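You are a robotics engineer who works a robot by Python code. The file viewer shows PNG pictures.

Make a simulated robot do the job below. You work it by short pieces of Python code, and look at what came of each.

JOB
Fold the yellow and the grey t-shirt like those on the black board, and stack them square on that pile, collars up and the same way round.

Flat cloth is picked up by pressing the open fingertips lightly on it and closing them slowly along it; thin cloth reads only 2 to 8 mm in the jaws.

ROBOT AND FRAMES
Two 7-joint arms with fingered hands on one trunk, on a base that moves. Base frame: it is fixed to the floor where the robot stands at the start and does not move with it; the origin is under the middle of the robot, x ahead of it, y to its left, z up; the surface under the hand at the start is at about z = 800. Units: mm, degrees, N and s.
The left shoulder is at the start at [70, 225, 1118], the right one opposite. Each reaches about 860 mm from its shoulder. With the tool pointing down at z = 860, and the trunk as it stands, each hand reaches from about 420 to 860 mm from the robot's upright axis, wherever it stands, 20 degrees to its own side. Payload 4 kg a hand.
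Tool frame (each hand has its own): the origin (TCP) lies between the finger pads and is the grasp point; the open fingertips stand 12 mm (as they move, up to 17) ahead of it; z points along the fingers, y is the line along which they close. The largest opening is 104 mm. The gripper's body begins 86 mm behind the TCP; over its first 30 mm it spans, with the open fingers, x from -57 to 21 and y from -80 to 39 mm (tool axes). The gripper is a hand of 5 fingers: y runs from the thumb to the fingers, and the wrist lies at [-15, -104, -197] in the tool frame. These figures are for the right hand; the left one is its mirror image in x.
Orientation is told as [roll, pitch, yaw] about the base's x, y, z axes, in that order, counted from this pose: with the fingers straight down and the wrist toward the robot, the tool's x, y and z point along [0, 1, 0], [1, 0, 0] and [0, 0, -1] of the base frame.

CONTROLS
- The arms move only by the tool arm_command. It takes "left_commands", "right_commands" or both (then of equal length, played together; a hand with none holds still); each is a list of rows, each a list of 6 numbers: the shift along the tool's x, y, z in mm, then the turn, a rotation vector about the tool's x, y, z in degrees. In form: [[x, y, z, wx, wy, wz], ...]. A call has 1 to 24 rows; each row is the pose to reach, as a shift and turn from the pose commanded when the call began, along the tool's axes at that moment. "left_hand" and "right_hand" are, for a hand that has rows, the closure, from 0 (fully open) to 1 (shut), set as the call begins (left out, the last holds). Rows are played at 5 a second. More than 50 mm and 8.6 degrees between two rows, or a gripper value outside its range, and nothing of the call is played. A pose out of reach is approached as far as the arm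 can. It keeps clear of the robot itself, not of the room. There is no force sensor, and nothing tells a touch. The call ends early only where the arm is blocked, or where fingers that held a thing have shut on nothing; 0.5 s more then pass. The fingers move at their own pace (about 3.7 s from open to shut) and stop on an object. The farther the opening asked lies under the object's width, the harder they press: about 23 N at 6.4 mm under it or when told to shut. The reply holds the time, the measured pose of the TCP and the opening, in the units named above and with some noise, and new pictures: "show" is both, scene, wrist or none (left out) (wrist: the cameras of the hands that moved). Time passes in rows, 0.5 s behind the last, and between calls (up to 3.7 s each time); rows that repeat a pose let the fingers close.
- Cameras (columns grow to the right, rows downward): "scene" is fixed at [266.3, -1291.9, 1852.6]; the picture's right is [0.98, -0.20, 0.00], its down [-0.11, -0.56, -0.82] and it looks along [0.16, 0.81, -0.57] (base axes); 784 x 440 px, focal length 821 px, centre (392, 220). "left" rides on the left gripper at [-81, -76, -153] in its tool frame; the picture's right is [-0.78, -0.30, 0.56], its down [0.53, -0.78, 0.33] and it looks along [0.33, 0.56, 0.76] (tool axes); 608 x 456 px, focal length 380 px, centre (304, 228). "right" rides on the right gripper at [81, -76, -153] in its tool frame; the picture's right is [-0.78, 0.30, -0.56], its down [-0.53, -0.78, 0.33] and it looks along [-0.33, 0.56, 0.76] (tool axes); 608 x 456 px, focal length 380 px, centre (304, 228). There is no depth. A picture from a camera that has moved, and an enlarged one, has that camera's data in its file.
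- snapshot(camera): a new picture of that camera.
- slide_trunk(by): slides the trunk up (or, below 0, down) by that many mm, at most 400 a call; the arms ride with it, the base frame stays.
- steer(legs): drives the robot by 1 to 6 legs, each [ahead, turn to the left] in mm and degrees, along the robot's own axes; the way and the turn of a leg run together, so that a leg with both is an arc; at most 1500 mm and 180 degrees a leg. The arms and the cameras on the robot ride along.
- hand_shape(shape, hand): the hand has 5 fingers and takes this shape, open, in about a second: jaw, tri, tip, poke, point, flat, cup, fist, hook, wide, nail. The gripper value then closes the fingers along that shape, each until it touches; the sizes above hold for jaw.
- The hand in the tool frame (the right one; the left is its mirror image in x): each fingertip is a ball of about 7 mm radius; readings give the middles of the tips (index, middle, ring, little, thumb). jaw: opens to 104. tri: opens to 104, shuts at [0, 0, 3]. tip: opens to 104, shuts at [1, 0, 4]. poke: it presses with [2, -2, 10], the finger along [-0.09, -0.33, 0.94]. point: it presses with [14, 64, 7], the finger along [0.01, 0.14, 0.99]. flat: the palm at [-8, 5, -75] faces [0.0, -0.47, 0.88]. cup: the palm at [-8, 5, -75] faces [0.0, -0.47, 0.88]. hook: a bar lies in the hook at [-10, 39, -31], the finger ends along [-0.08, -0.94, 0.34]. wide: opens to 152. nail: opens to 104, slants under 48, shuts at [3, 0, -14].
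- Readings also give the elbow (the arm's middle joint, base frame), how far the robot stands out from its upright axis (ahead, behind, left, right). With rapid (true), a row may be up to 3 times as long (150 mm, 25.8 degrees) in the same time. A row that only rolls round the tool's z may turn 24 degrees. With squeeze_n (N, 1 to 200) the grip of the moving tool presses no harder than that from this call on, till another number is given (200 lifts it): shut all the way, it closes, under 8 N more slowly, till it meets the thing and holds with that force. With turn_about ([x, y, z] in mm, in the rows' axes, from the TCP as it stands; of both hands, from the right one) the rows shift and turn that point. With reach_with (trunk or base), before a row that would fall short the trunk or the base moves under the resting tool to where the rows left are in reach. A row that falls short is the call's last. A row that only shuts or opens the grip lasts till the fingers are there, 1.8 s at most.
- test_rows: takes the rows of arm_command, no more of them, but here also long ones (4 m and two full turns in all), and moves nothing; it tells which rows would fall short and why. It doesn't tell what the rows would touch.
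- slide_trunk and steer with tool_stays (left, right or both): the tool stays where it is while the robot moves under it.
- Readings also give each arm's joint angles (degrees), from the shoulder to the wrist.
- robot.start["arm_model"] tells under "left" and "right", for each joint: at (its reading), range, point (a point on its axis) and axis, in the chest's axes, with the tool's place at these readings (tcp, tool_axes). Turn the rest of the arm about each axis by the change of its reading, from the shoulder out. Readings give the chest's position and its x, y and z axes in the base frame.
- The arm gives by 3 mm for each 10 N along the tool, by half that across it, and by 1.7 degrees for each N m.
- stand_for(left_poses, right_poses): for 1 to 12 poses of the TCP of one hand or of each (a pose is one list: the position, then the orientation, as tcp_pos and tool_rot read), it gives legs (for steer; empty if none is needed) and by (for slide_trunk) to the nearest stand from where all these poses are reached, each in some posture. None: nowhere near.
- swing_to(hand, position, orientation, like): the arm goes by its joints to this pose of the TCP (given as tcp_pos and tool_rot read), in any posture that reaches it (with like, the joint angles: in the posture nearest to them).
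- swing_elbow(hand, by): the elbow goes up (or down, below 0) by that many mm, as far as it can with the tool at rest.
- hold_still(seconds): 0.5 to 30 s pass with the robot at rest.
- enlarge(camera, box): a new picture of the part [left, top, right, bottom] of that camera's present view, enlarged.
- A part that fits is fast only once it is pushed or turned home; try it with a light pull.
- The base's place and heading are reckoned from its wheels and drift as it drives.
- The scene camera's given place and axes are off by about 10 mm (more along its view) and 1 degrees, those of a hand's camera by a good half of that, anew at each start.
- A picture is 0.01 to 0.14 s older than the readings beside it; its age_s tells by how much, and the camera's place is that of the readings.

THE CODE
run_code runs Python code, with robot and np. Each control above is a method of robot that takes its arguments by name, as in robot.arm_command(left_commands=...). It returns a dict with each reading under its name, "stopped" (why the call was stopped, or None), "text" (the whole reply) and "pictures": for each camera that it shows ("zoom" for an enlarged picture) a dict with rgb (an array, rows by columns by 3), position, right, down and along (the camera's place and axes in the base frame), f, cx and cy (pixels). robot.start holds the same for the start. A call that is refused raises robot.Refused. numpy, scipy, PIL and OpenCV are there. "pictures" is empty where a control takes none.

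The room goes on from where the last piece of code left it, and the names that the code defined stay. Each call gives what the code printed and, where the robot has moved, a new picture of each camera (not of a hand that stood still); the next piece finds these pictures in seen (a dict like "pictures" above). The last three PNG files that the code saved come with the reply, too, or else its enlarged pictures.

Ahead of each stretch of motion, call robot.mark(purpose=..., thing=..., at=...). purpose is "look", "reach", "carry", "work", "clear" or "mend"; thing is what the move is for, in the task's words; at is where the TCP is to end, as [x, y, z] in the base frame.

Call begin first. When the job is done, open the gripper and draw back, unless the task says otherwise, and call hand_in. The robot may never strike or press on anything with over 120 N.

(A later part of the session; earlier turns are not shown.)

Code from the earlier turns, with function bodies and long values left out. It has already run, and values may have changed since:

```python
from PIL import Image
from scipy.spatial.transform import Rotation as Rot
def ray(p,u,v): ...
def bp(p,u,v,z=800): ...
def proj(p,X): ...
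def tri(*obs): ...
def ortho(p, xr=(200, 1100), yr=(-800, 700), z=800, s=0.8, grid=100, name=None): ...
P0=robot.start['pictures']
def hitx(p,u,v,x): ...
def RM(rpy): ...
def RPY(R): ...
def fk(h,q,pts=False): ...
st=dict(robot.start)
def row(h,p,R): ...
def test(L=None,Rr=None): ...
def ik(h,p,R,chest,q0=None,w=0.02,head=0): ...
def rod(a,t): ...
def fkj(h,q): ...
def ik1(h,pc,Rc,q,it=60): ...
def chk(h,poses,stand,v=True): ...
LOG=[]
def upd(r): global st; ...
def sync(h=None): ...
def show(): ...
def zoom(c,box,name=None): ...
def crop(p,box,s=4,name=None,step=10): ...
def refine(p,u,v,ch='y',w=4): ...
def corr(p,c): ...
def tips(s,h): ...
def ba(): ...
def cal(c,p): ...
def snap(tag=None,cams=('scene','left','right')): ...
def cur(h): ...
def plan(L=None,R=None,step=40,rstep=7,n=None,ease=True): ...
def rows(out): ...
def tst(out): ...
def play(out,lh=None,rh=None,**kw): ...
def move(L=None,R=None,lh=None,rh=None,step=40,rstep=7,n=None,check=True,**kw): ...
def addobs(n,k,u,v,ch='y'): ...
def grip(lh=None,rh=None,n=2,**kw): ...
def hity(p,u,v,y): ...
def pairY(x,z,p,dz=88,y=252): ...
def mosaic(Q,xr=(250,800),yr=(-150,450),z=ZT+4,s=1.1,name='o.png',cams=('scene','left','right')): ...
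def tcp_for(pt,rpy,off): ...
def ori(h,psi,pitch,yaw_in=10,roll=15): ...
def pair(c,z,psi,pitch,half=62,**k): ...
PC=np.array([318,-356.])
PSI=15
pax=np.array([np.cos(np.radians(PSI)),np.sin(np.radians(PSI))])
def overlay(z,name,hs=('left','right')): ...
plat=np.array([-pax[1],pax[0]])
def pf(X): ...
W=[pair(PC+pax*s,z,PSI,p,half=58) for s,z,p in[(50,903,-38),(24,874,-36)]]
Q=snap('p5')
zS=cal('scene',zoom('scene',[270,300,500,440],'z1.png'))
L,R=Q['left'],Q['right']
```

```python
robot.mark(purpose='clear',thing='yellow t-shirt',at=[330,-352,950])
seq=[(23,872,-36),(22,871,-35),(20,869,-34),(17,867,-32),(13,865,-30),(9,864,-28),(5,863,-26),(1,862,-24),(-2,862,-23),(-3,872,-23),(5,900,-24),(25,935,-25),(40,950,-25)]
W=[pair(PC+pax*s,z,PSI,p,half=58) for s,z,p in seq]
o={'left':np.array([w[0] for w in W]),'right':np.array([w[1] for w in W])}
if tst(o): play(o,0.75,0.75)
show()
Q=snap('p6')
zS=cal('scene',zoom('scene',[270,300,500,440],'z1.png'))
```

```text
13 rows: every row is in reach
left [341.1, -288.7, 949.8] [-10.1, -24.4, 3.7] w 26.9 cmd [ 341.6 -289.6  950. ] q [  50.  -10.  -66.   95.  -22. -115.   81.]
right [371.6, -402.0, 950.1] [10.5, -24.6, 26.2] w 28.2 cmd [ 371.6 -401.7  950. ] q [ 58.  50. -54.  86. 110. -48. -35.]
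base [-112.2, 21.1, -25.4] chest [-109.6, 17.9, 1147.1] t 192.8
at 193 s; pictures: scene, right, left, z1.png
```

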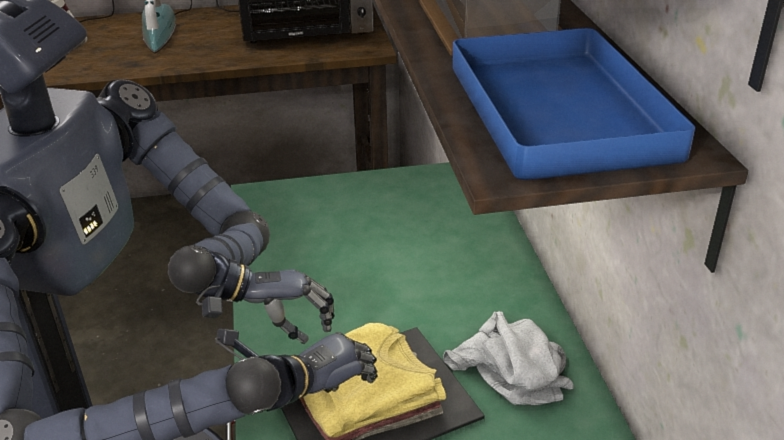

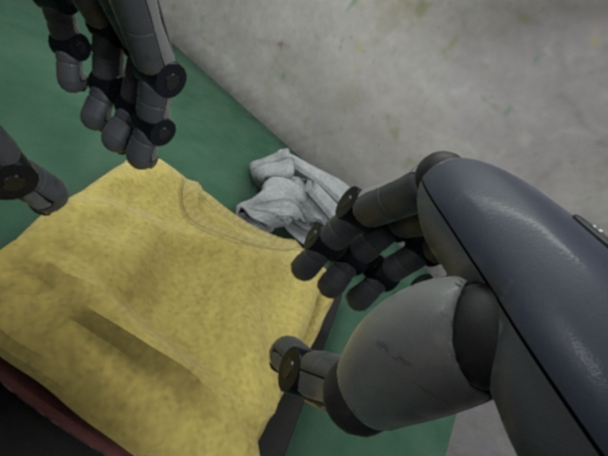

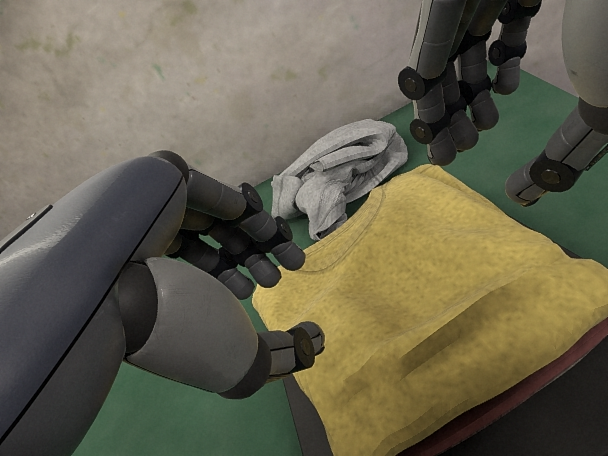

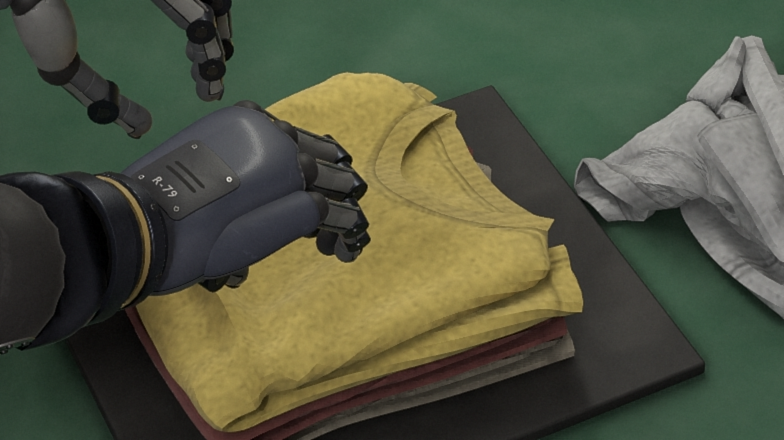

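```python
robot.mark(purpose='work',thing='yellow t-shirt',at=[425,-305,800])
move(L=[[380,-150,980,-5,-20,-10],[420,80,1000,0,-10,-25]],R=[[395,-370,950,5,-27,20],[*(PC+pax*110+plat*22),930,0,-28,15]],rh=0.3,step=40)
r=upd(robot.hand_shape(shape='flat',hand='right'))
show();print(st['right_fingertips']);print(tips(st,'right'))
Q=snap('pat0')
zoom('scene',[250,260,500,440],'z1.png');
```

```text
12 rows: every row is in reach
left [419.2, 80.5, 1000.8] [0.0, -10.2, -24.7] w 26.9 cmd [ 420.   80. 1000.] q [  25.   52.   -4.  140.   45. -100.   41.]
right [418.3, -306.4, 930.5] [0.2, -28.2, 15.0] w 96.1 cmd [ 418.6 -306.3  930. ] q [ 56.  42. -62. 104.  47. -36.  22.]
base [-112.2, 21.1, -25.4] chest [-109.5, 18.1, 1147.1] t 196.5
[[10.5, 92.1, -20.5], [-11.3, 101.4, -14.8], [-32.1, 91.8, -17.0], [-53.3, 70.7, -30.7], [47.0, 52.8, -45.4]]
[[ 484.6 -277.8  992.1]
 [ 500.8 -296.   991.4]
 [ 497.1 -318.6  988.8]
 [ 478.4 -345.6  990.8]
 [ 430.3 -254.7  995.6]]
at 196 s; pictures: scene, right, left, z1.png
```

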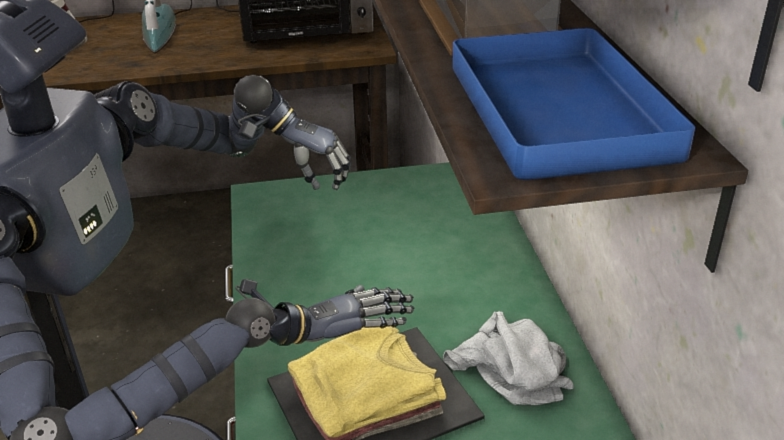

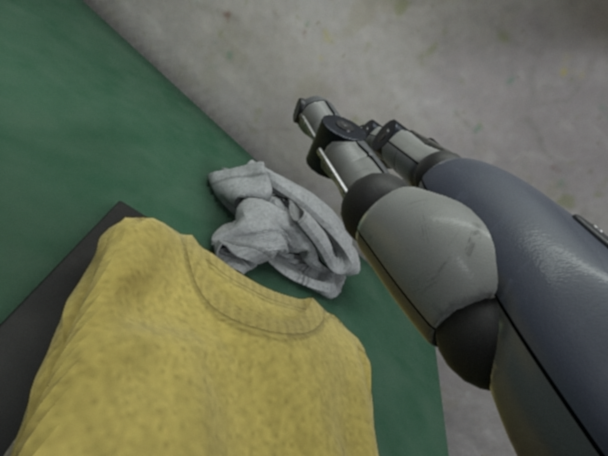

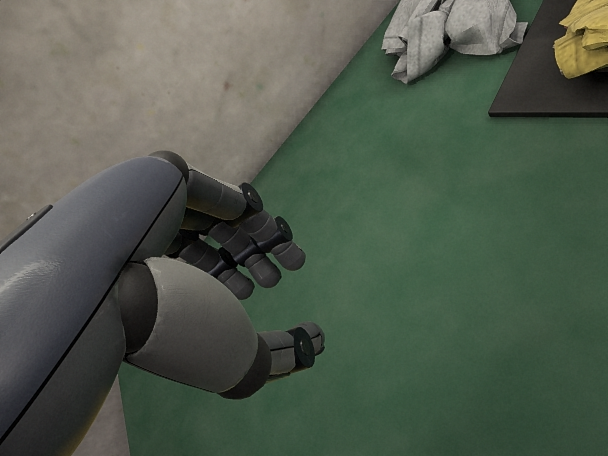

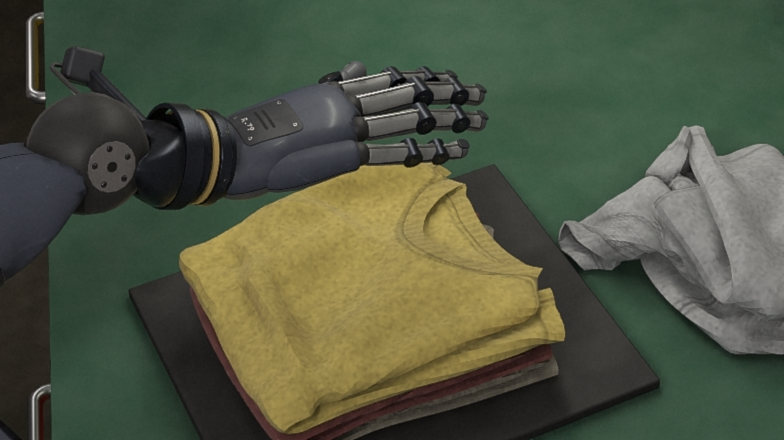

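```python
def pp(s,l,z): return [*(PC+pax*s+plat*l),z,0,-28,15]
move(R=[pp(112,48,840),pp(112,48,790)],step=16)
print(st['right_tcp_pos'],st['right_elbow'])
zoom('scene',[250,290,500,440],'z0.png')
move(R=[pp(112,48,830),pp(108,-25,830),pp(108,-25,792)],step=18)
print(st['right_tcp_pos'],st['right_elbow'])
move(R=[pp(108,-25,830),pp(120,20,930)],step=30)
Q=snap('pat1')
zoom('scene',[250,290,500,440],'z1.png');
```

```text
11 rows: every row is in reach
[413.8, -280.0, 799.0] [-47.0, -462.0, 948.0]
11 rows: every row is in reach
[429.1, -352.1, 799.2] [-38.0, -490.0, 996.0]
7 rows: every row is in reach
at 204 s; pictures: scene, right, z0.png, z1.png
```

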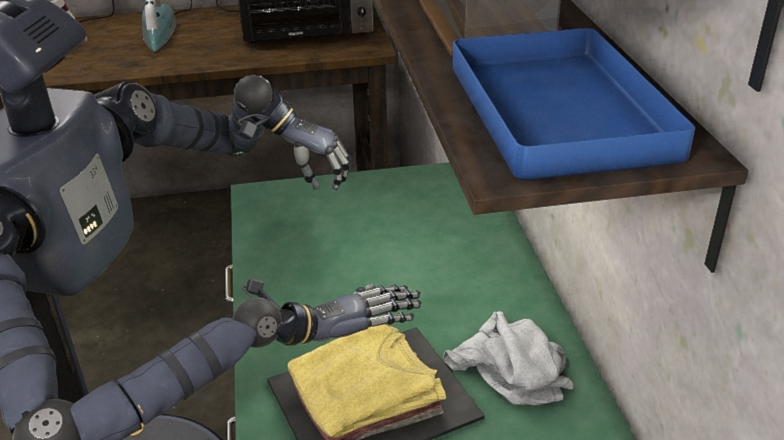

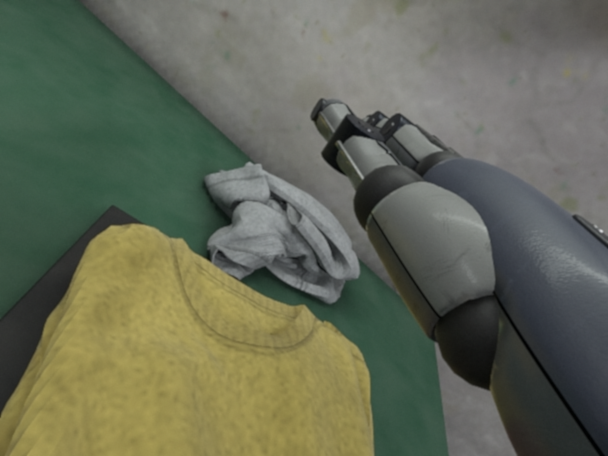

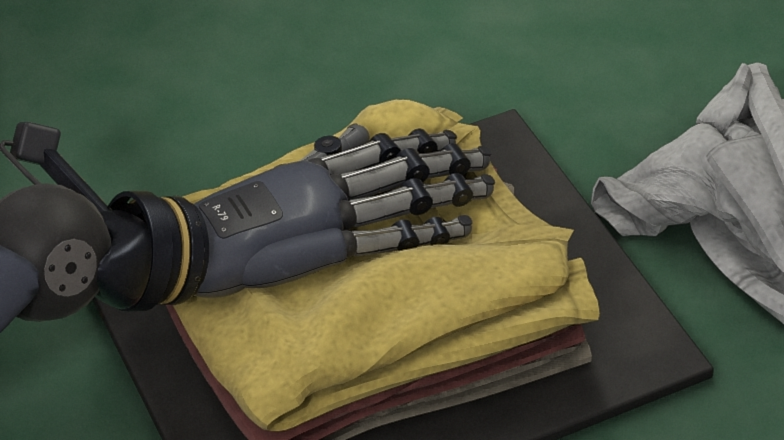

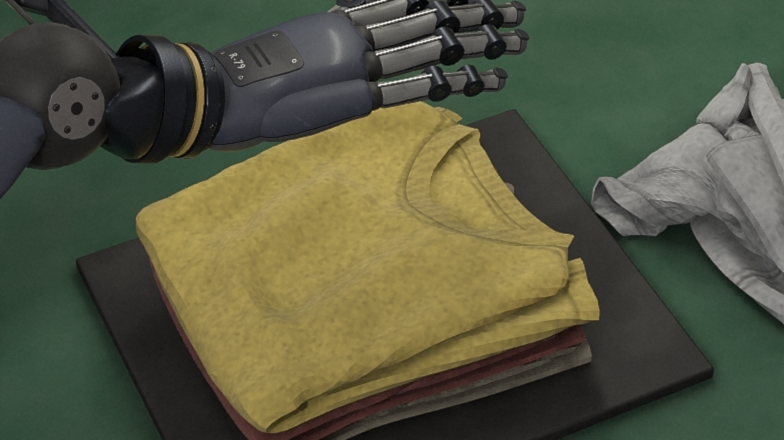

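```python
gR=cal('right',zoom('right',[185,150,385,310]));gL=cal('left',zoom('left',[375,0,535,100]))
Image.fromarray(np.hstack([gR['rgb'],gL['rgb']])).save('t0.png')
h0=[l for l in LOG if l[0]=='h0'][0][1];p2=[l for l in LOG if l[0]=='p2'][0][1]
a=crop(h0['left'],[100,5,300,185],3);b=crop(h0['right'],[260,40,460,220],3)
c=crop(P0['right'],[180,140,380,320],3);d=crop(p2['left'],[260,110,460,290],3)
Image.fromarray(np.vstack([np.hstack([a,b]),np.hstack([c,d])])).save('t1.png')
gS=cal('scene',zoom('scene',[435,305,585,410],'z0.png'))
```

```text
at 204 s; pictures: t0.png, t1.png, z0.png
```

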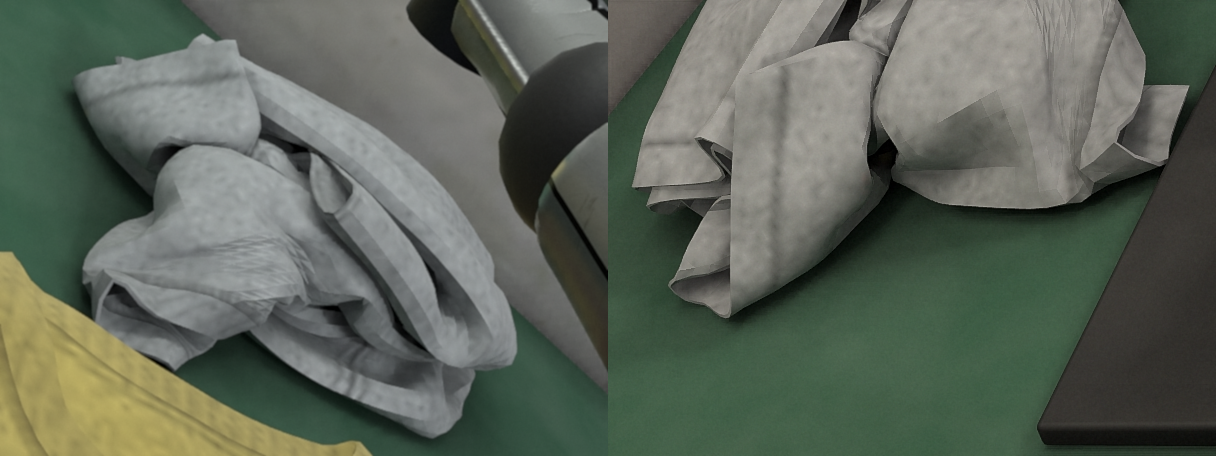

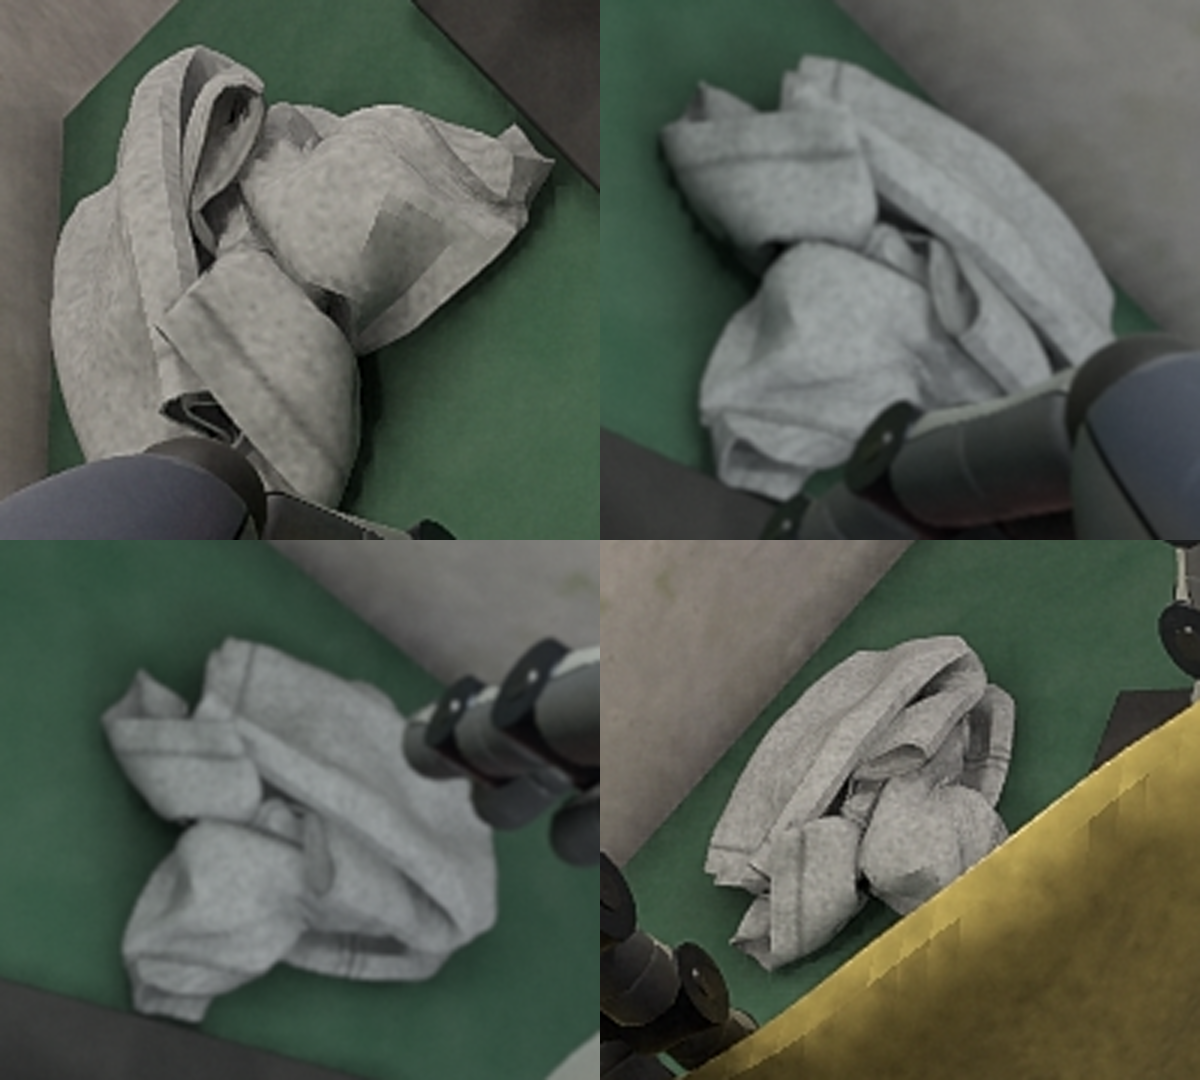

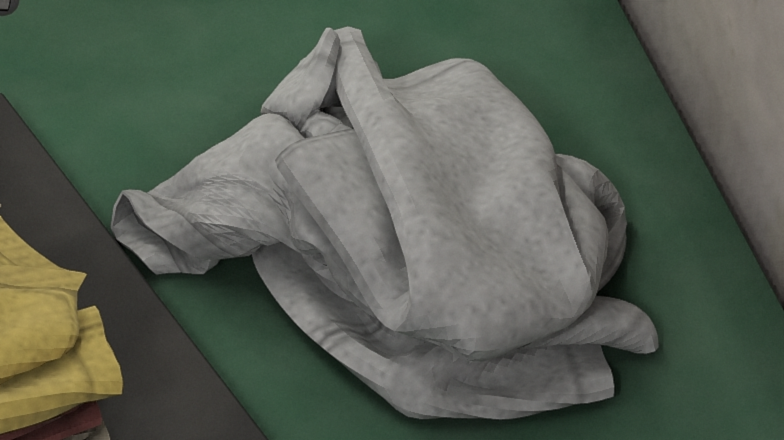

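```python
print('A tip',tri((gL,122,316),(gR,77,78)))
print('A tip2',tri((gL,62,285),(gR,118,58)))
print('A fold',tri((gL,129,75),(gR,237,42),(gS,328,28)))
print('B',tri((gL,88,138),(gR,200,35),(gS,345,28)))
print('B fold',tri((gL,26,186),(gS,465,58)))
print('neck',tri((gR,172,368),(gS,152,273)))
for z in(850,870,880): print(z,bp(gS,385,130,z),bp(gS,408,280,z))
```

```text
A tip (array([ 684.8, -184.1,  806.2]), [1.7, 1.7])
A tip2 (array([ 714.5, -187.4,  811.9]), [0.7, 0.7])
A fold (array([ 676.5, -224.4,  870.8]), [0.9, 1.7, 1.1])
B (array([ 690. , -210.5,  857.6]), [1.5, 1.6, 1.0])
B fold (array([ 745.6, -212.5,  830.3]), [0.7, 0.7])
neck (array([ 580.7, -286.9,  806.5]), [0.3, 0.3])
850 [ 688.1 -269.   850. ] [ 668.1 -356.4  850. ]
870 [ 679.8 -289.6  870. ] [ 660.2 -375.3  870. ]
880 [ 675.6 -299.9  880. ] [ 656.2 -384.8  880. ]
at 204 s; pictures: none, as the robot has not moved
```

```python
robot.mark(purpose='reach',thing='grey t-shirt',at=[690,-225,865])
upd(robot.hand_shape(shape='jaw',hand='right'))
upd(robot.steer(legs=[[95,25.4]]));sync();show()
move(R=[[675,-215,935,0,-12,15]],rh=0.6,step=30)
show()
Q=snap('g0')
gR2=cal('right',zoom('right',[130,190,430,415],'z0.png'))
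```

```text
left [432.1, 280.3, 1001.3] [0.0, -10.2, 0.7] w 26.9 cmd [ 432.1  280.3 1001.3] q [  25.   52.   -4.  140.   45. -100.   41.]
right [605.9, -64.5, 930.4] [0.1, -28.2, 40.4] w 96.4 cmd [605.9 -64.5 930.4] q [ 61.  42. -67. 102.  47. -34.  25.]
base [-21.4, -4.4, -0.1] chest [-18.8, -3.0, 1146.7] t 206.4
8 rows: every row is in reach
left [432.7, 280.9, 1000.7] [0.0, -10.2, 0.7] w 26.9 cmd [ 432.1  280.3 1001.3] q [  25.   52.   -4.  140.   45. -100.   41.]
right [675.4, -215.2, 934.3] [0.2, -12.0, 15.3] w 41.7 cmd [ 675. -215.  935.] q [ 69.  44. -66.  87.  53. -54.  29.]
base [-21.4, -4.4, -0.1] chest [-18.1, -2.4, 1146.7] t 208.3
at 208 s; pictures: scene, right, left, z0.png
```

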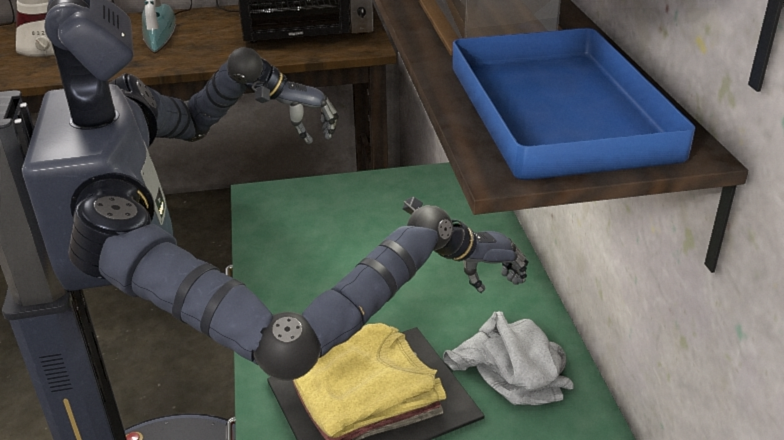

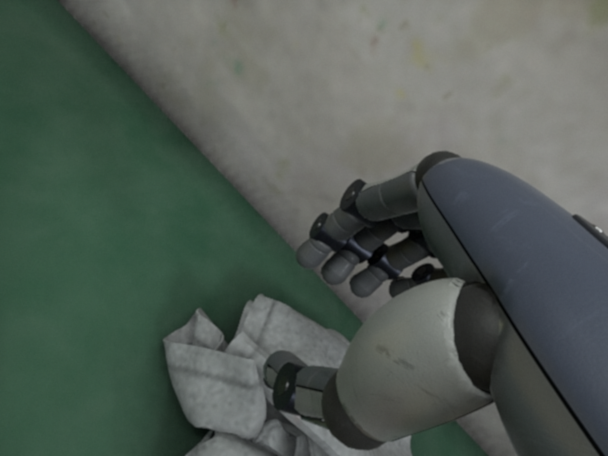

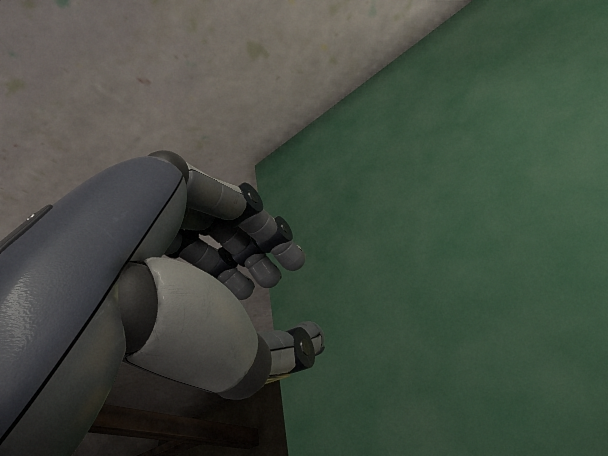

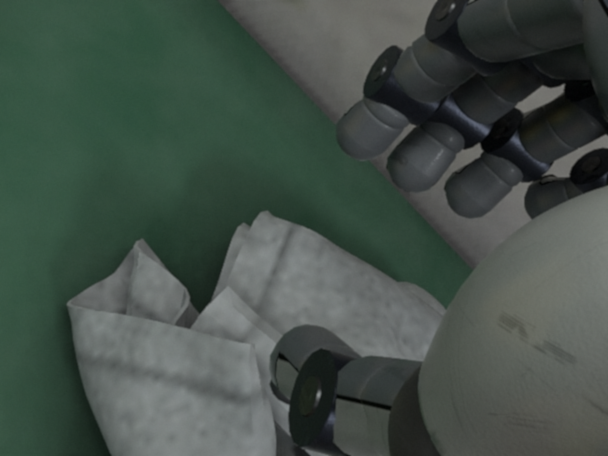

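```python
def rp(yaw,pitch,roll=0):  # yaw, then a lean about the hand's own axes
    return list((Rot.from_euler('z',yaw,degrees=True)*Rot.from_euler('y',pitch,degrees=True)*Rot.from_euler('x',roll,degrees=True)).as_euler('xyz',degrees=True))
robot.mark(purpose='reach',thing='grey t-shirt',at=[690,-190,820])
move(L=[[560,130,960]+rp(-30,-12),[685,-55,880]+rp(-60,-15)],lh=0.55,step=38)
show()
Q=snap('g1')
X=proj(Q['left'],[[690,-210,835]])[0];print(X)
gL2=cal('left',zoom('left',[max(0,X[0]-130),max(0,X[1]-100),X[0]+130,X[1]+95],'z0.png'))
```

```text
14 rows: every row is in reach
left [685.3, -55.2, 878.8] [0.0, -14.9, -59.9] w 46.9 cmd [685. -55. 880.] q [ 60.   2. -39.  50.  64. -58. -37.]
right [675.3, -215.1, 934.2] [0.1, -12.1, 15.3] w 41.7 cmd [ 675. -215.  935.] q [ 69.  44. -66.  87.  53. -54.  29.]
base [-21.4, -4.4, -0.1] chest [-18.0, -2.7, 1146.7] t 211.5
[377.9 130.3]
at 211 s; pictures: scene, left, z0.png
```

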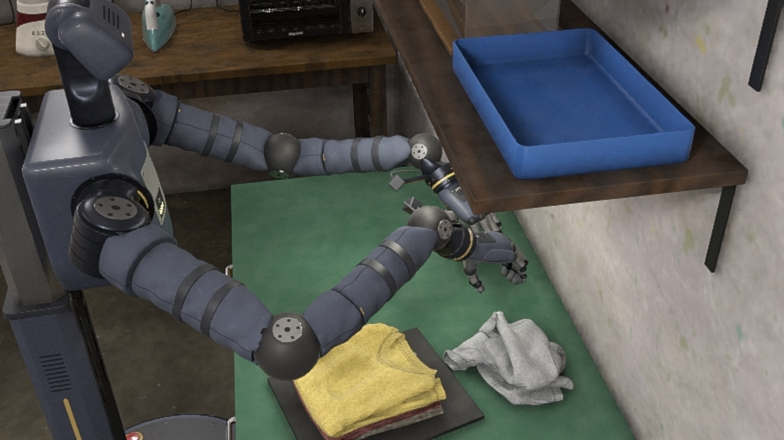

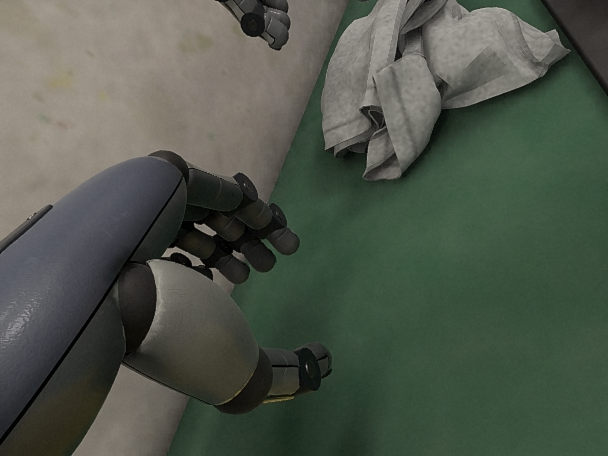

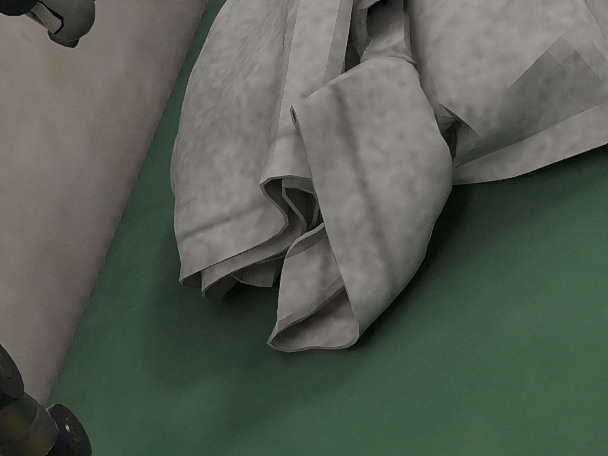

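```python
a=cal('left',zoom('left',[400,0,580,135],'z0.png'))
b=cal('scene',zoom('scene',[438,320,518,380],'z1.png'))
c=cal('right',zoom('right',[160,330,400,456],'z2.png'))
```

```text
at 211 s; pictures: z0.png, z1.png, z2.png
```

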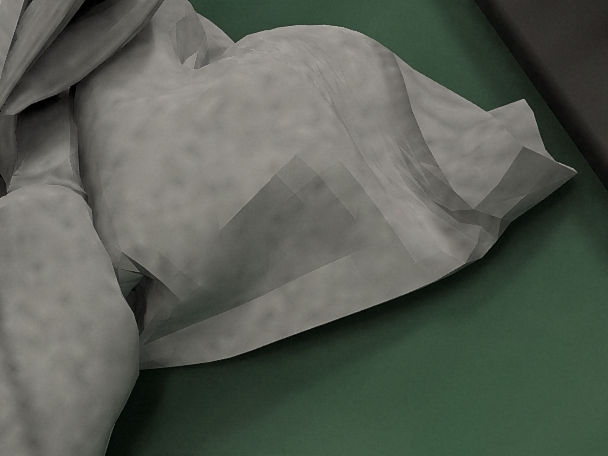

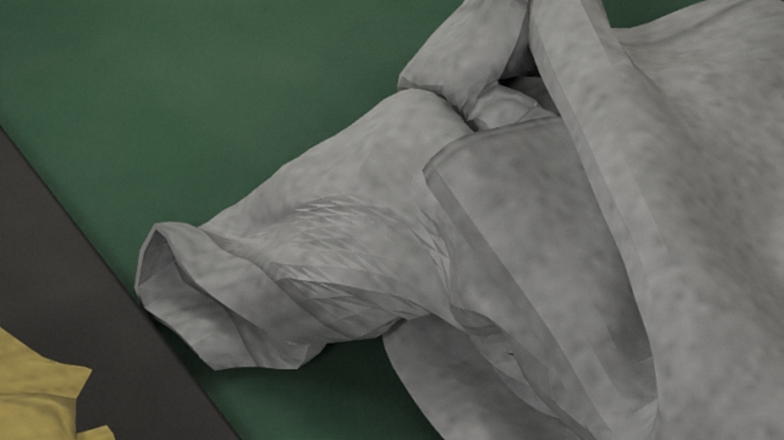

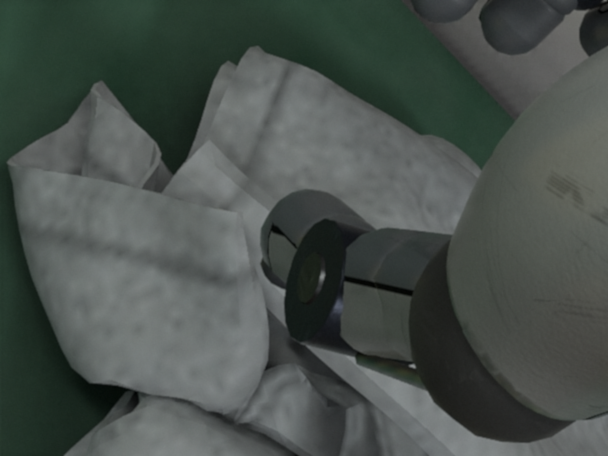

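```python
a=cal('left',zoom('left',[335,95,455,185],'z0.png'))
c=cal('right',zoom('right',[150,290,290,395],'z1.png'))
```

```text
at 211 s; pictures: z0.png, z1.png
```

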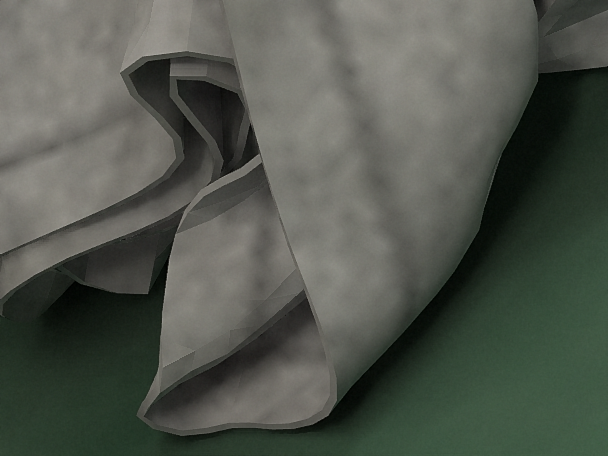

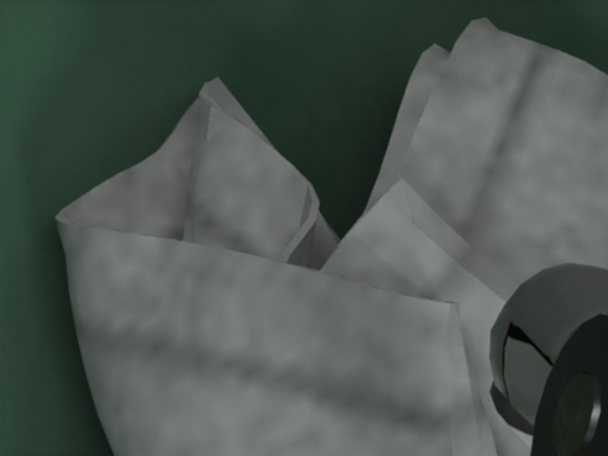

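```python
robot.mark(purpose='reach',thing='grey t-shirt sleeve',at=[702,-186,812])
move(R=[[700,-186,890,0,-2,28],[702,-186,840,0,0,30],[702,-186,812,0,0,30]],rh=0.6,step=16)
print(st['right_tcp_pos'])
zoom('left',[300,60,480,195],'z0.png')
grip(rh=1,squeeze_n=22)
show()
zoom('left',[300,60,480,195],'z1.png');
```

```text
11 rows: every row is in reach
[702.5, -185.2, 813.0]
left [685.0, -54.4, 879.7] [0.0, -15.0, -59.9] w 46.9 cmd [685. -55. 880.] q [ 60.   2. -39.  50.  64. -58. -37.]
right [701.9, -185.3, 812.8] [-0.1, -0.1, 30.2] w 0.0 cmd [ 702. -186.  812.] q [ 66.  28. -68.  56.  71. -50.  -7.]
base [-21.4, -4.4, -0.1] chest [-18.6, -2.4, 1146.7] t 217.0
at 217 s; pictures: scene, right, z0.png, z1.png
```

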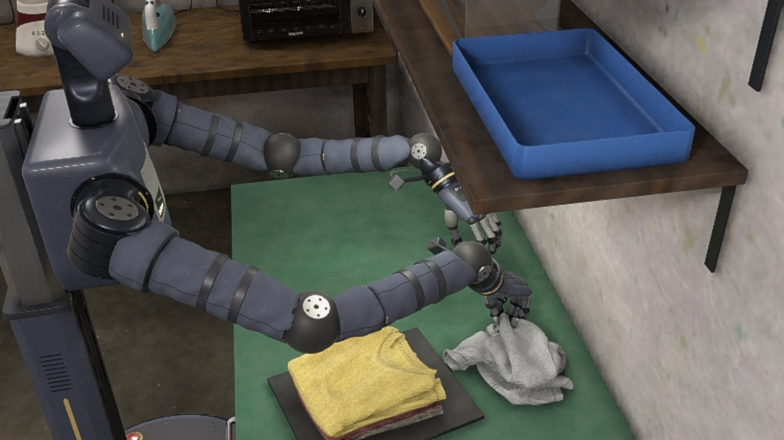

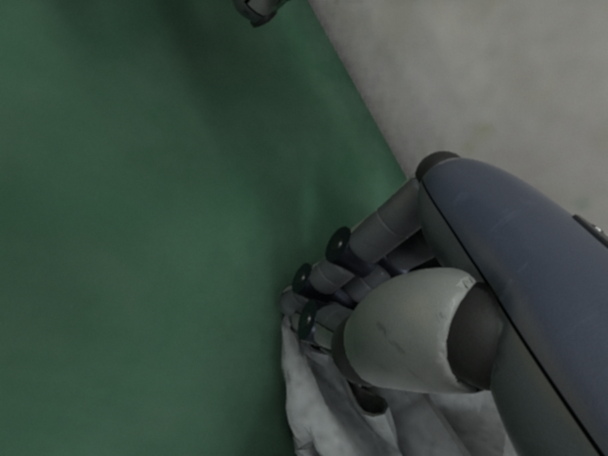

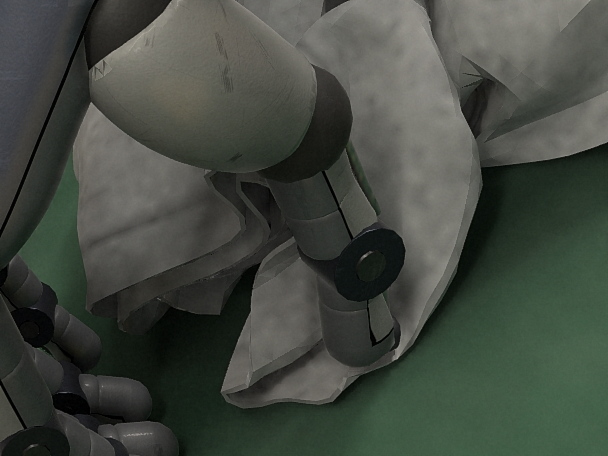

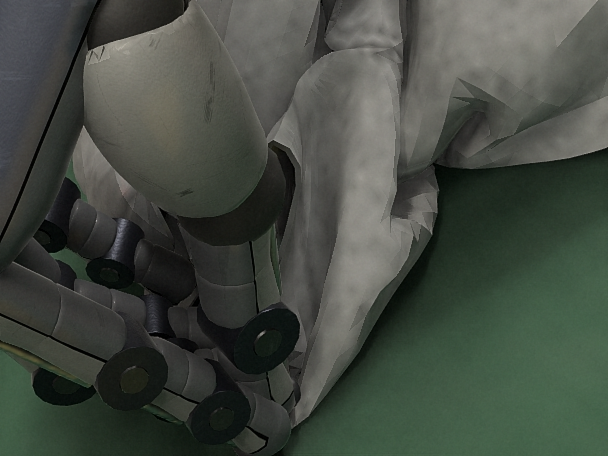

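```python
robot.mark(purpose='carry',thing='grey t-shirt',at=[450,60,1300])
move(R=[[703,-182,850,0,0,30],[700,-140,930,0,-5,25]],L=[[670,-10,900]+rp(-60,-15),[640,70,940]+rp(-60,-15)],step=20)
show()
Q=snap('g2')
zoom('scene',[420,240,600,420],'z1.png');
```

```text
10 rows: every row is in reach
left [640.3, 70.2, 939.8] [0.0, -15.0, -59.9] w 46.9 cmd [640.  70. 940.] q [ 55.  20. -32.  77.  69. -71. -31.]
right [700.5, -139.5, 929.7] [0.0, -4.9, 25.1] w 0.0 cmd [ 700. -140.  930.] q [ 76.  30. -69.  70.  64. -57.  14.]
base [-21.4, -4.4, -0.1] chest [-18.0, -2.5, 1146.3] t 219.5
at 220 s; pictures: scene, right, left, z1.png
```

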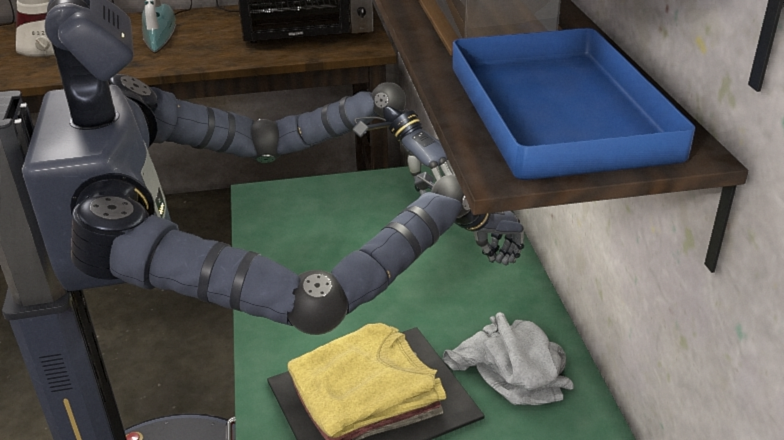

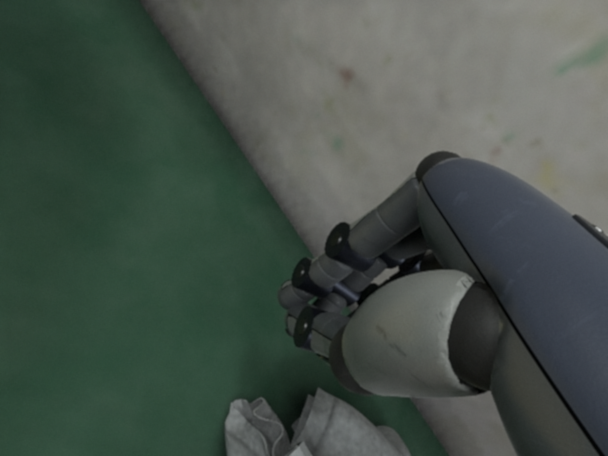

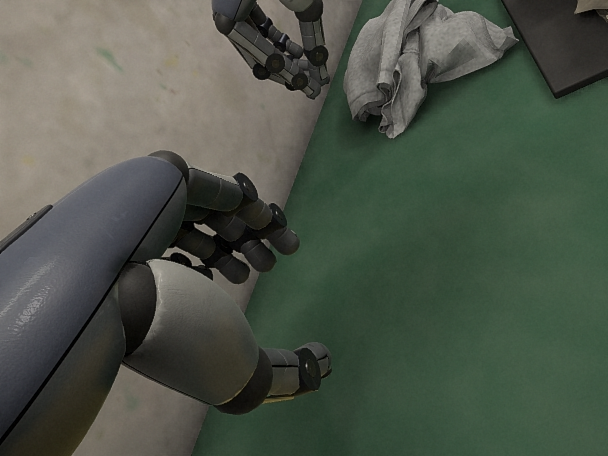

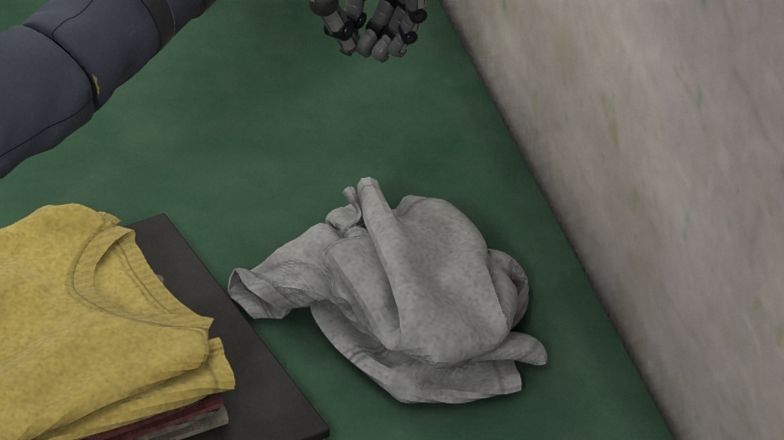

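```python
a=cal('left',zoom('left',[335,55,455,145],'z0.png'))
c=cal('right',zoom('right',[210,375,330,456],'z1.png'))
b=cal('scene',zoom('scene',[465,305,535,350],'z2.png'))
```

```text
at 220 s; pictures: z0.png, z1.png, z2.png
```

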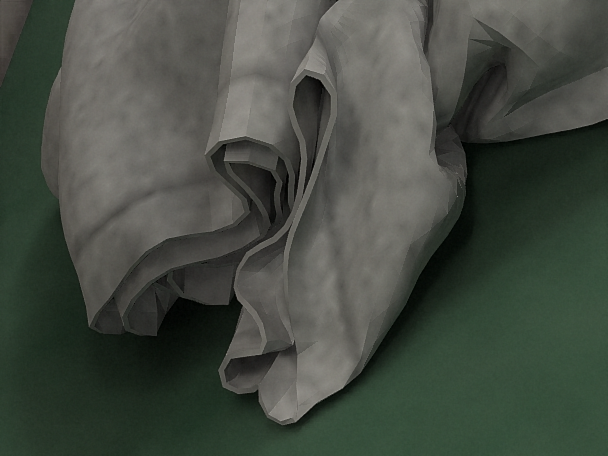

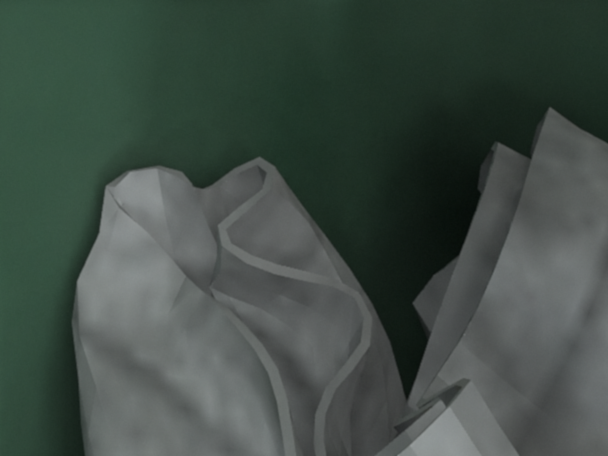

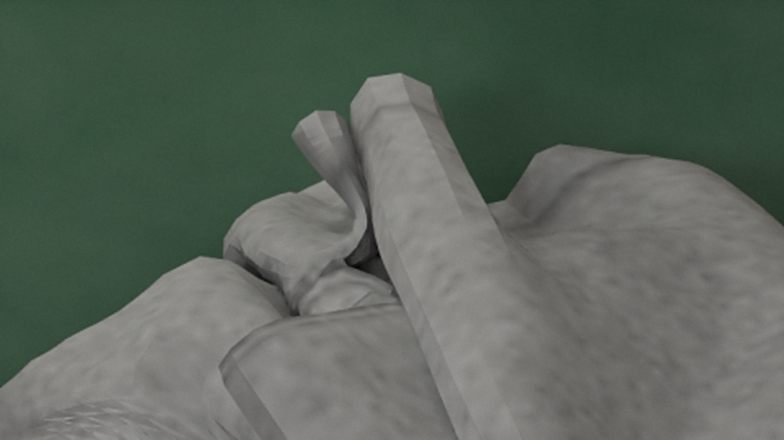

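```python
print(tri((a,280,420),(c,140,172)),tri((a,225,385),(c,260,160)),tri((a,237,280),(c,362,320)),tri((a,292,345),(c,215,290)),tri((a,312,75),(b,320,112)))
robot.mark(purpose='mend',thing='grey t-shirt sleeve',at=[697,-200,813])
move(R=[[698,-190,900,0,-2,20],[697,-198,850,0,0,18],[697,-200,813,0,0,18]],rh=0.63,step=14)
print(st['right_tcp_pos'],st['right_width'])
zoom('left',[320,30,480,150],'z0.png')
grip(rh=1,squeeze_n=22)
show();print(st['right_fingertips'])
zoom('left',[320,30,480,150],'z1.png')
move(R=[[697,-196,850,0,0,18]],step=12,check=False)
zoom('left',[320,10,480,130],'z2.png');
```

```text
(array([ 704.6, -186.3,  798.3]), [0.3, 0.3]) (array([ 716.8, -196.2,  804.8]), [0.2, 0.2]) (array([ 711.2, -218.5,  814.6]), [0.7, 0.7]) (array([ 701.4, -203.9,  803.2]), [0.1, 0.1]) (array([ 673.2, -218.8,  855.6]), [1.5, 1.5])
13 rows: every row is in reach
[697.6, -199.5, 813.4] 37.7
left [640.1, 70.3, 939.9] [0.0, -15.0, -59.9] w 46.9 cmd [640.  70. 940.] q [ 55.  20. -32.  77.  69. -71. -31.]
right [697.0, -199.3, 813.6] [0.2, -0.1, 18.2] w 0.0 cmd [ 697. -200.  813.] q [ 67.  31. -72.  63.  62. -50.  14.]
base [-21.4, -4.4, -0.1] chest [-18.6, -2.4, 1146.5] t 225.5
[[6.9, 1.6, 3.5], [-9.8, 1.8, 4.0], [-28.3, -0.4, -0.3], [-43.1, 2.6, -11.8], [0.6, -9.8, 2.7]]
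at 227 s; pictures: scene, right, z0.png, z1.png, z2.png
```

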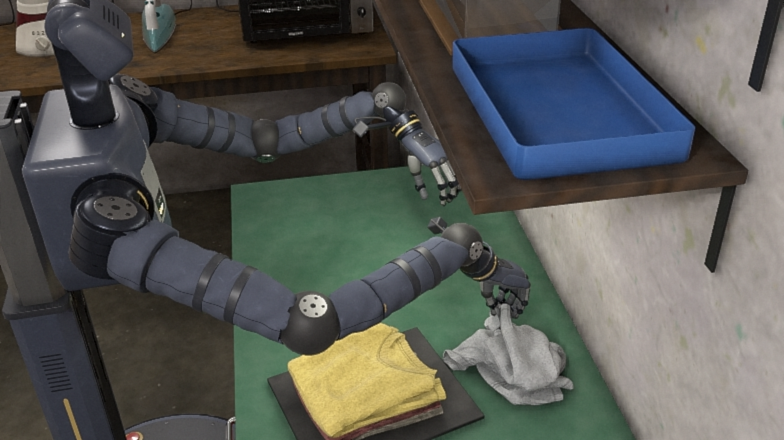

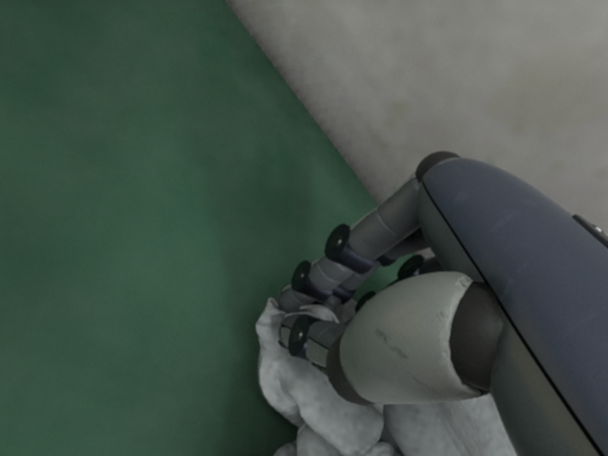

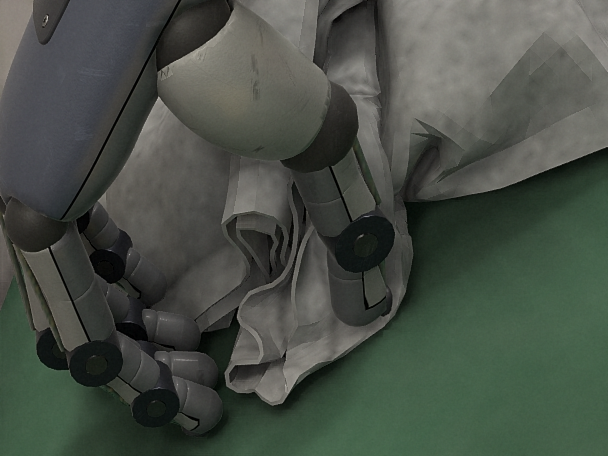

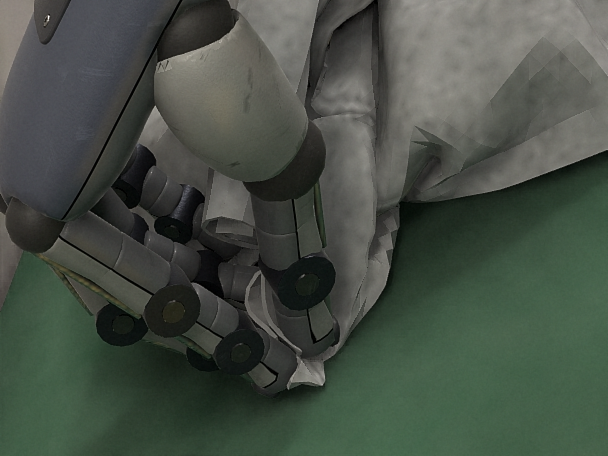

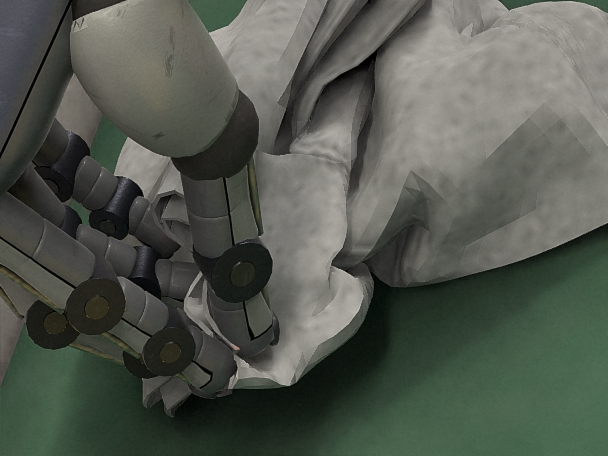

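```python
robot.mark(purpose='carry',thing='grey t-shirt',at=[560,130,1090])
move(R=[[700,-150,920]+rp(22,-8),[690,0,985]+rp(32,-18),[650,130,1030]+rp(40,-25),[560,130,1100]+rp(35,-25)],
     L=[[620,150,950]+rp(-55,-15),[560,290,970]+rp(-45,-12),[500,380,980]+rp(-35,-10),[470,400,980]+rp(-30,-10)],step=30)
show()
Q=snap('g3')
zoom('scene',[330,120,600,400],'z1.png')
RP=[[330,10,1290,0,-12,0],[275,10,1276,0,-8,0],[420,0,1160,0,-15,0],[640,0,982,0,-22,0],[740,0,840,0,-30,0]]
LP=[[330,320,1200,0,-12,0],[275,320,1190,0,-8,0],[420,310,1070,0,-15,0],[640,310,890,0,-22,0],[660,310,830,0,-22,0]]
for stand in([-120,0,1250,0],[-120,0,1330,0],[-100,0,1300,10],[-100,0,1250,10]):
    print(stand,chk('right',RP,stand,0),chk('left',LP,stand,0))
```

```text
19 rows: every row is in reach
left [470.5, 400.1, 979.4] [-0.2, -10.0, -30.2] w 46.9 cmd [470. 400. 980.] q [  6.  66.  16. 109.  85. -72. -16.]
right [559.9, 130.7, 1099.1] [0.4, -25.0, 34.9] w 0.0 cmd [ 560.  130. 1100.] q [ 83.  10. -67.  98.  40. -70.  49.]
base [-21.4, -4.4, -0.1] chest [-18.0, -2.2, 1147.6] t 231.6
[-120, 0, 1250, 0] [26, 25, 28, 29, -163] [10, 3, 20, 59, 38]
[-120, 0, 1330, 0] [23, 17, 24, 25, -250] [5, -15, 22, 43, -13]
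[-100, 0, 1300, 10] [16, 11, 18, 44, -670] [10, 2, 24, 42, -13]
[-100, 0, 1250, 10] [21, 17, 19, 45, -6] [13, 6, 23, 46, 26]
at 232 s; pictures: scene, right, left, z1.png
```

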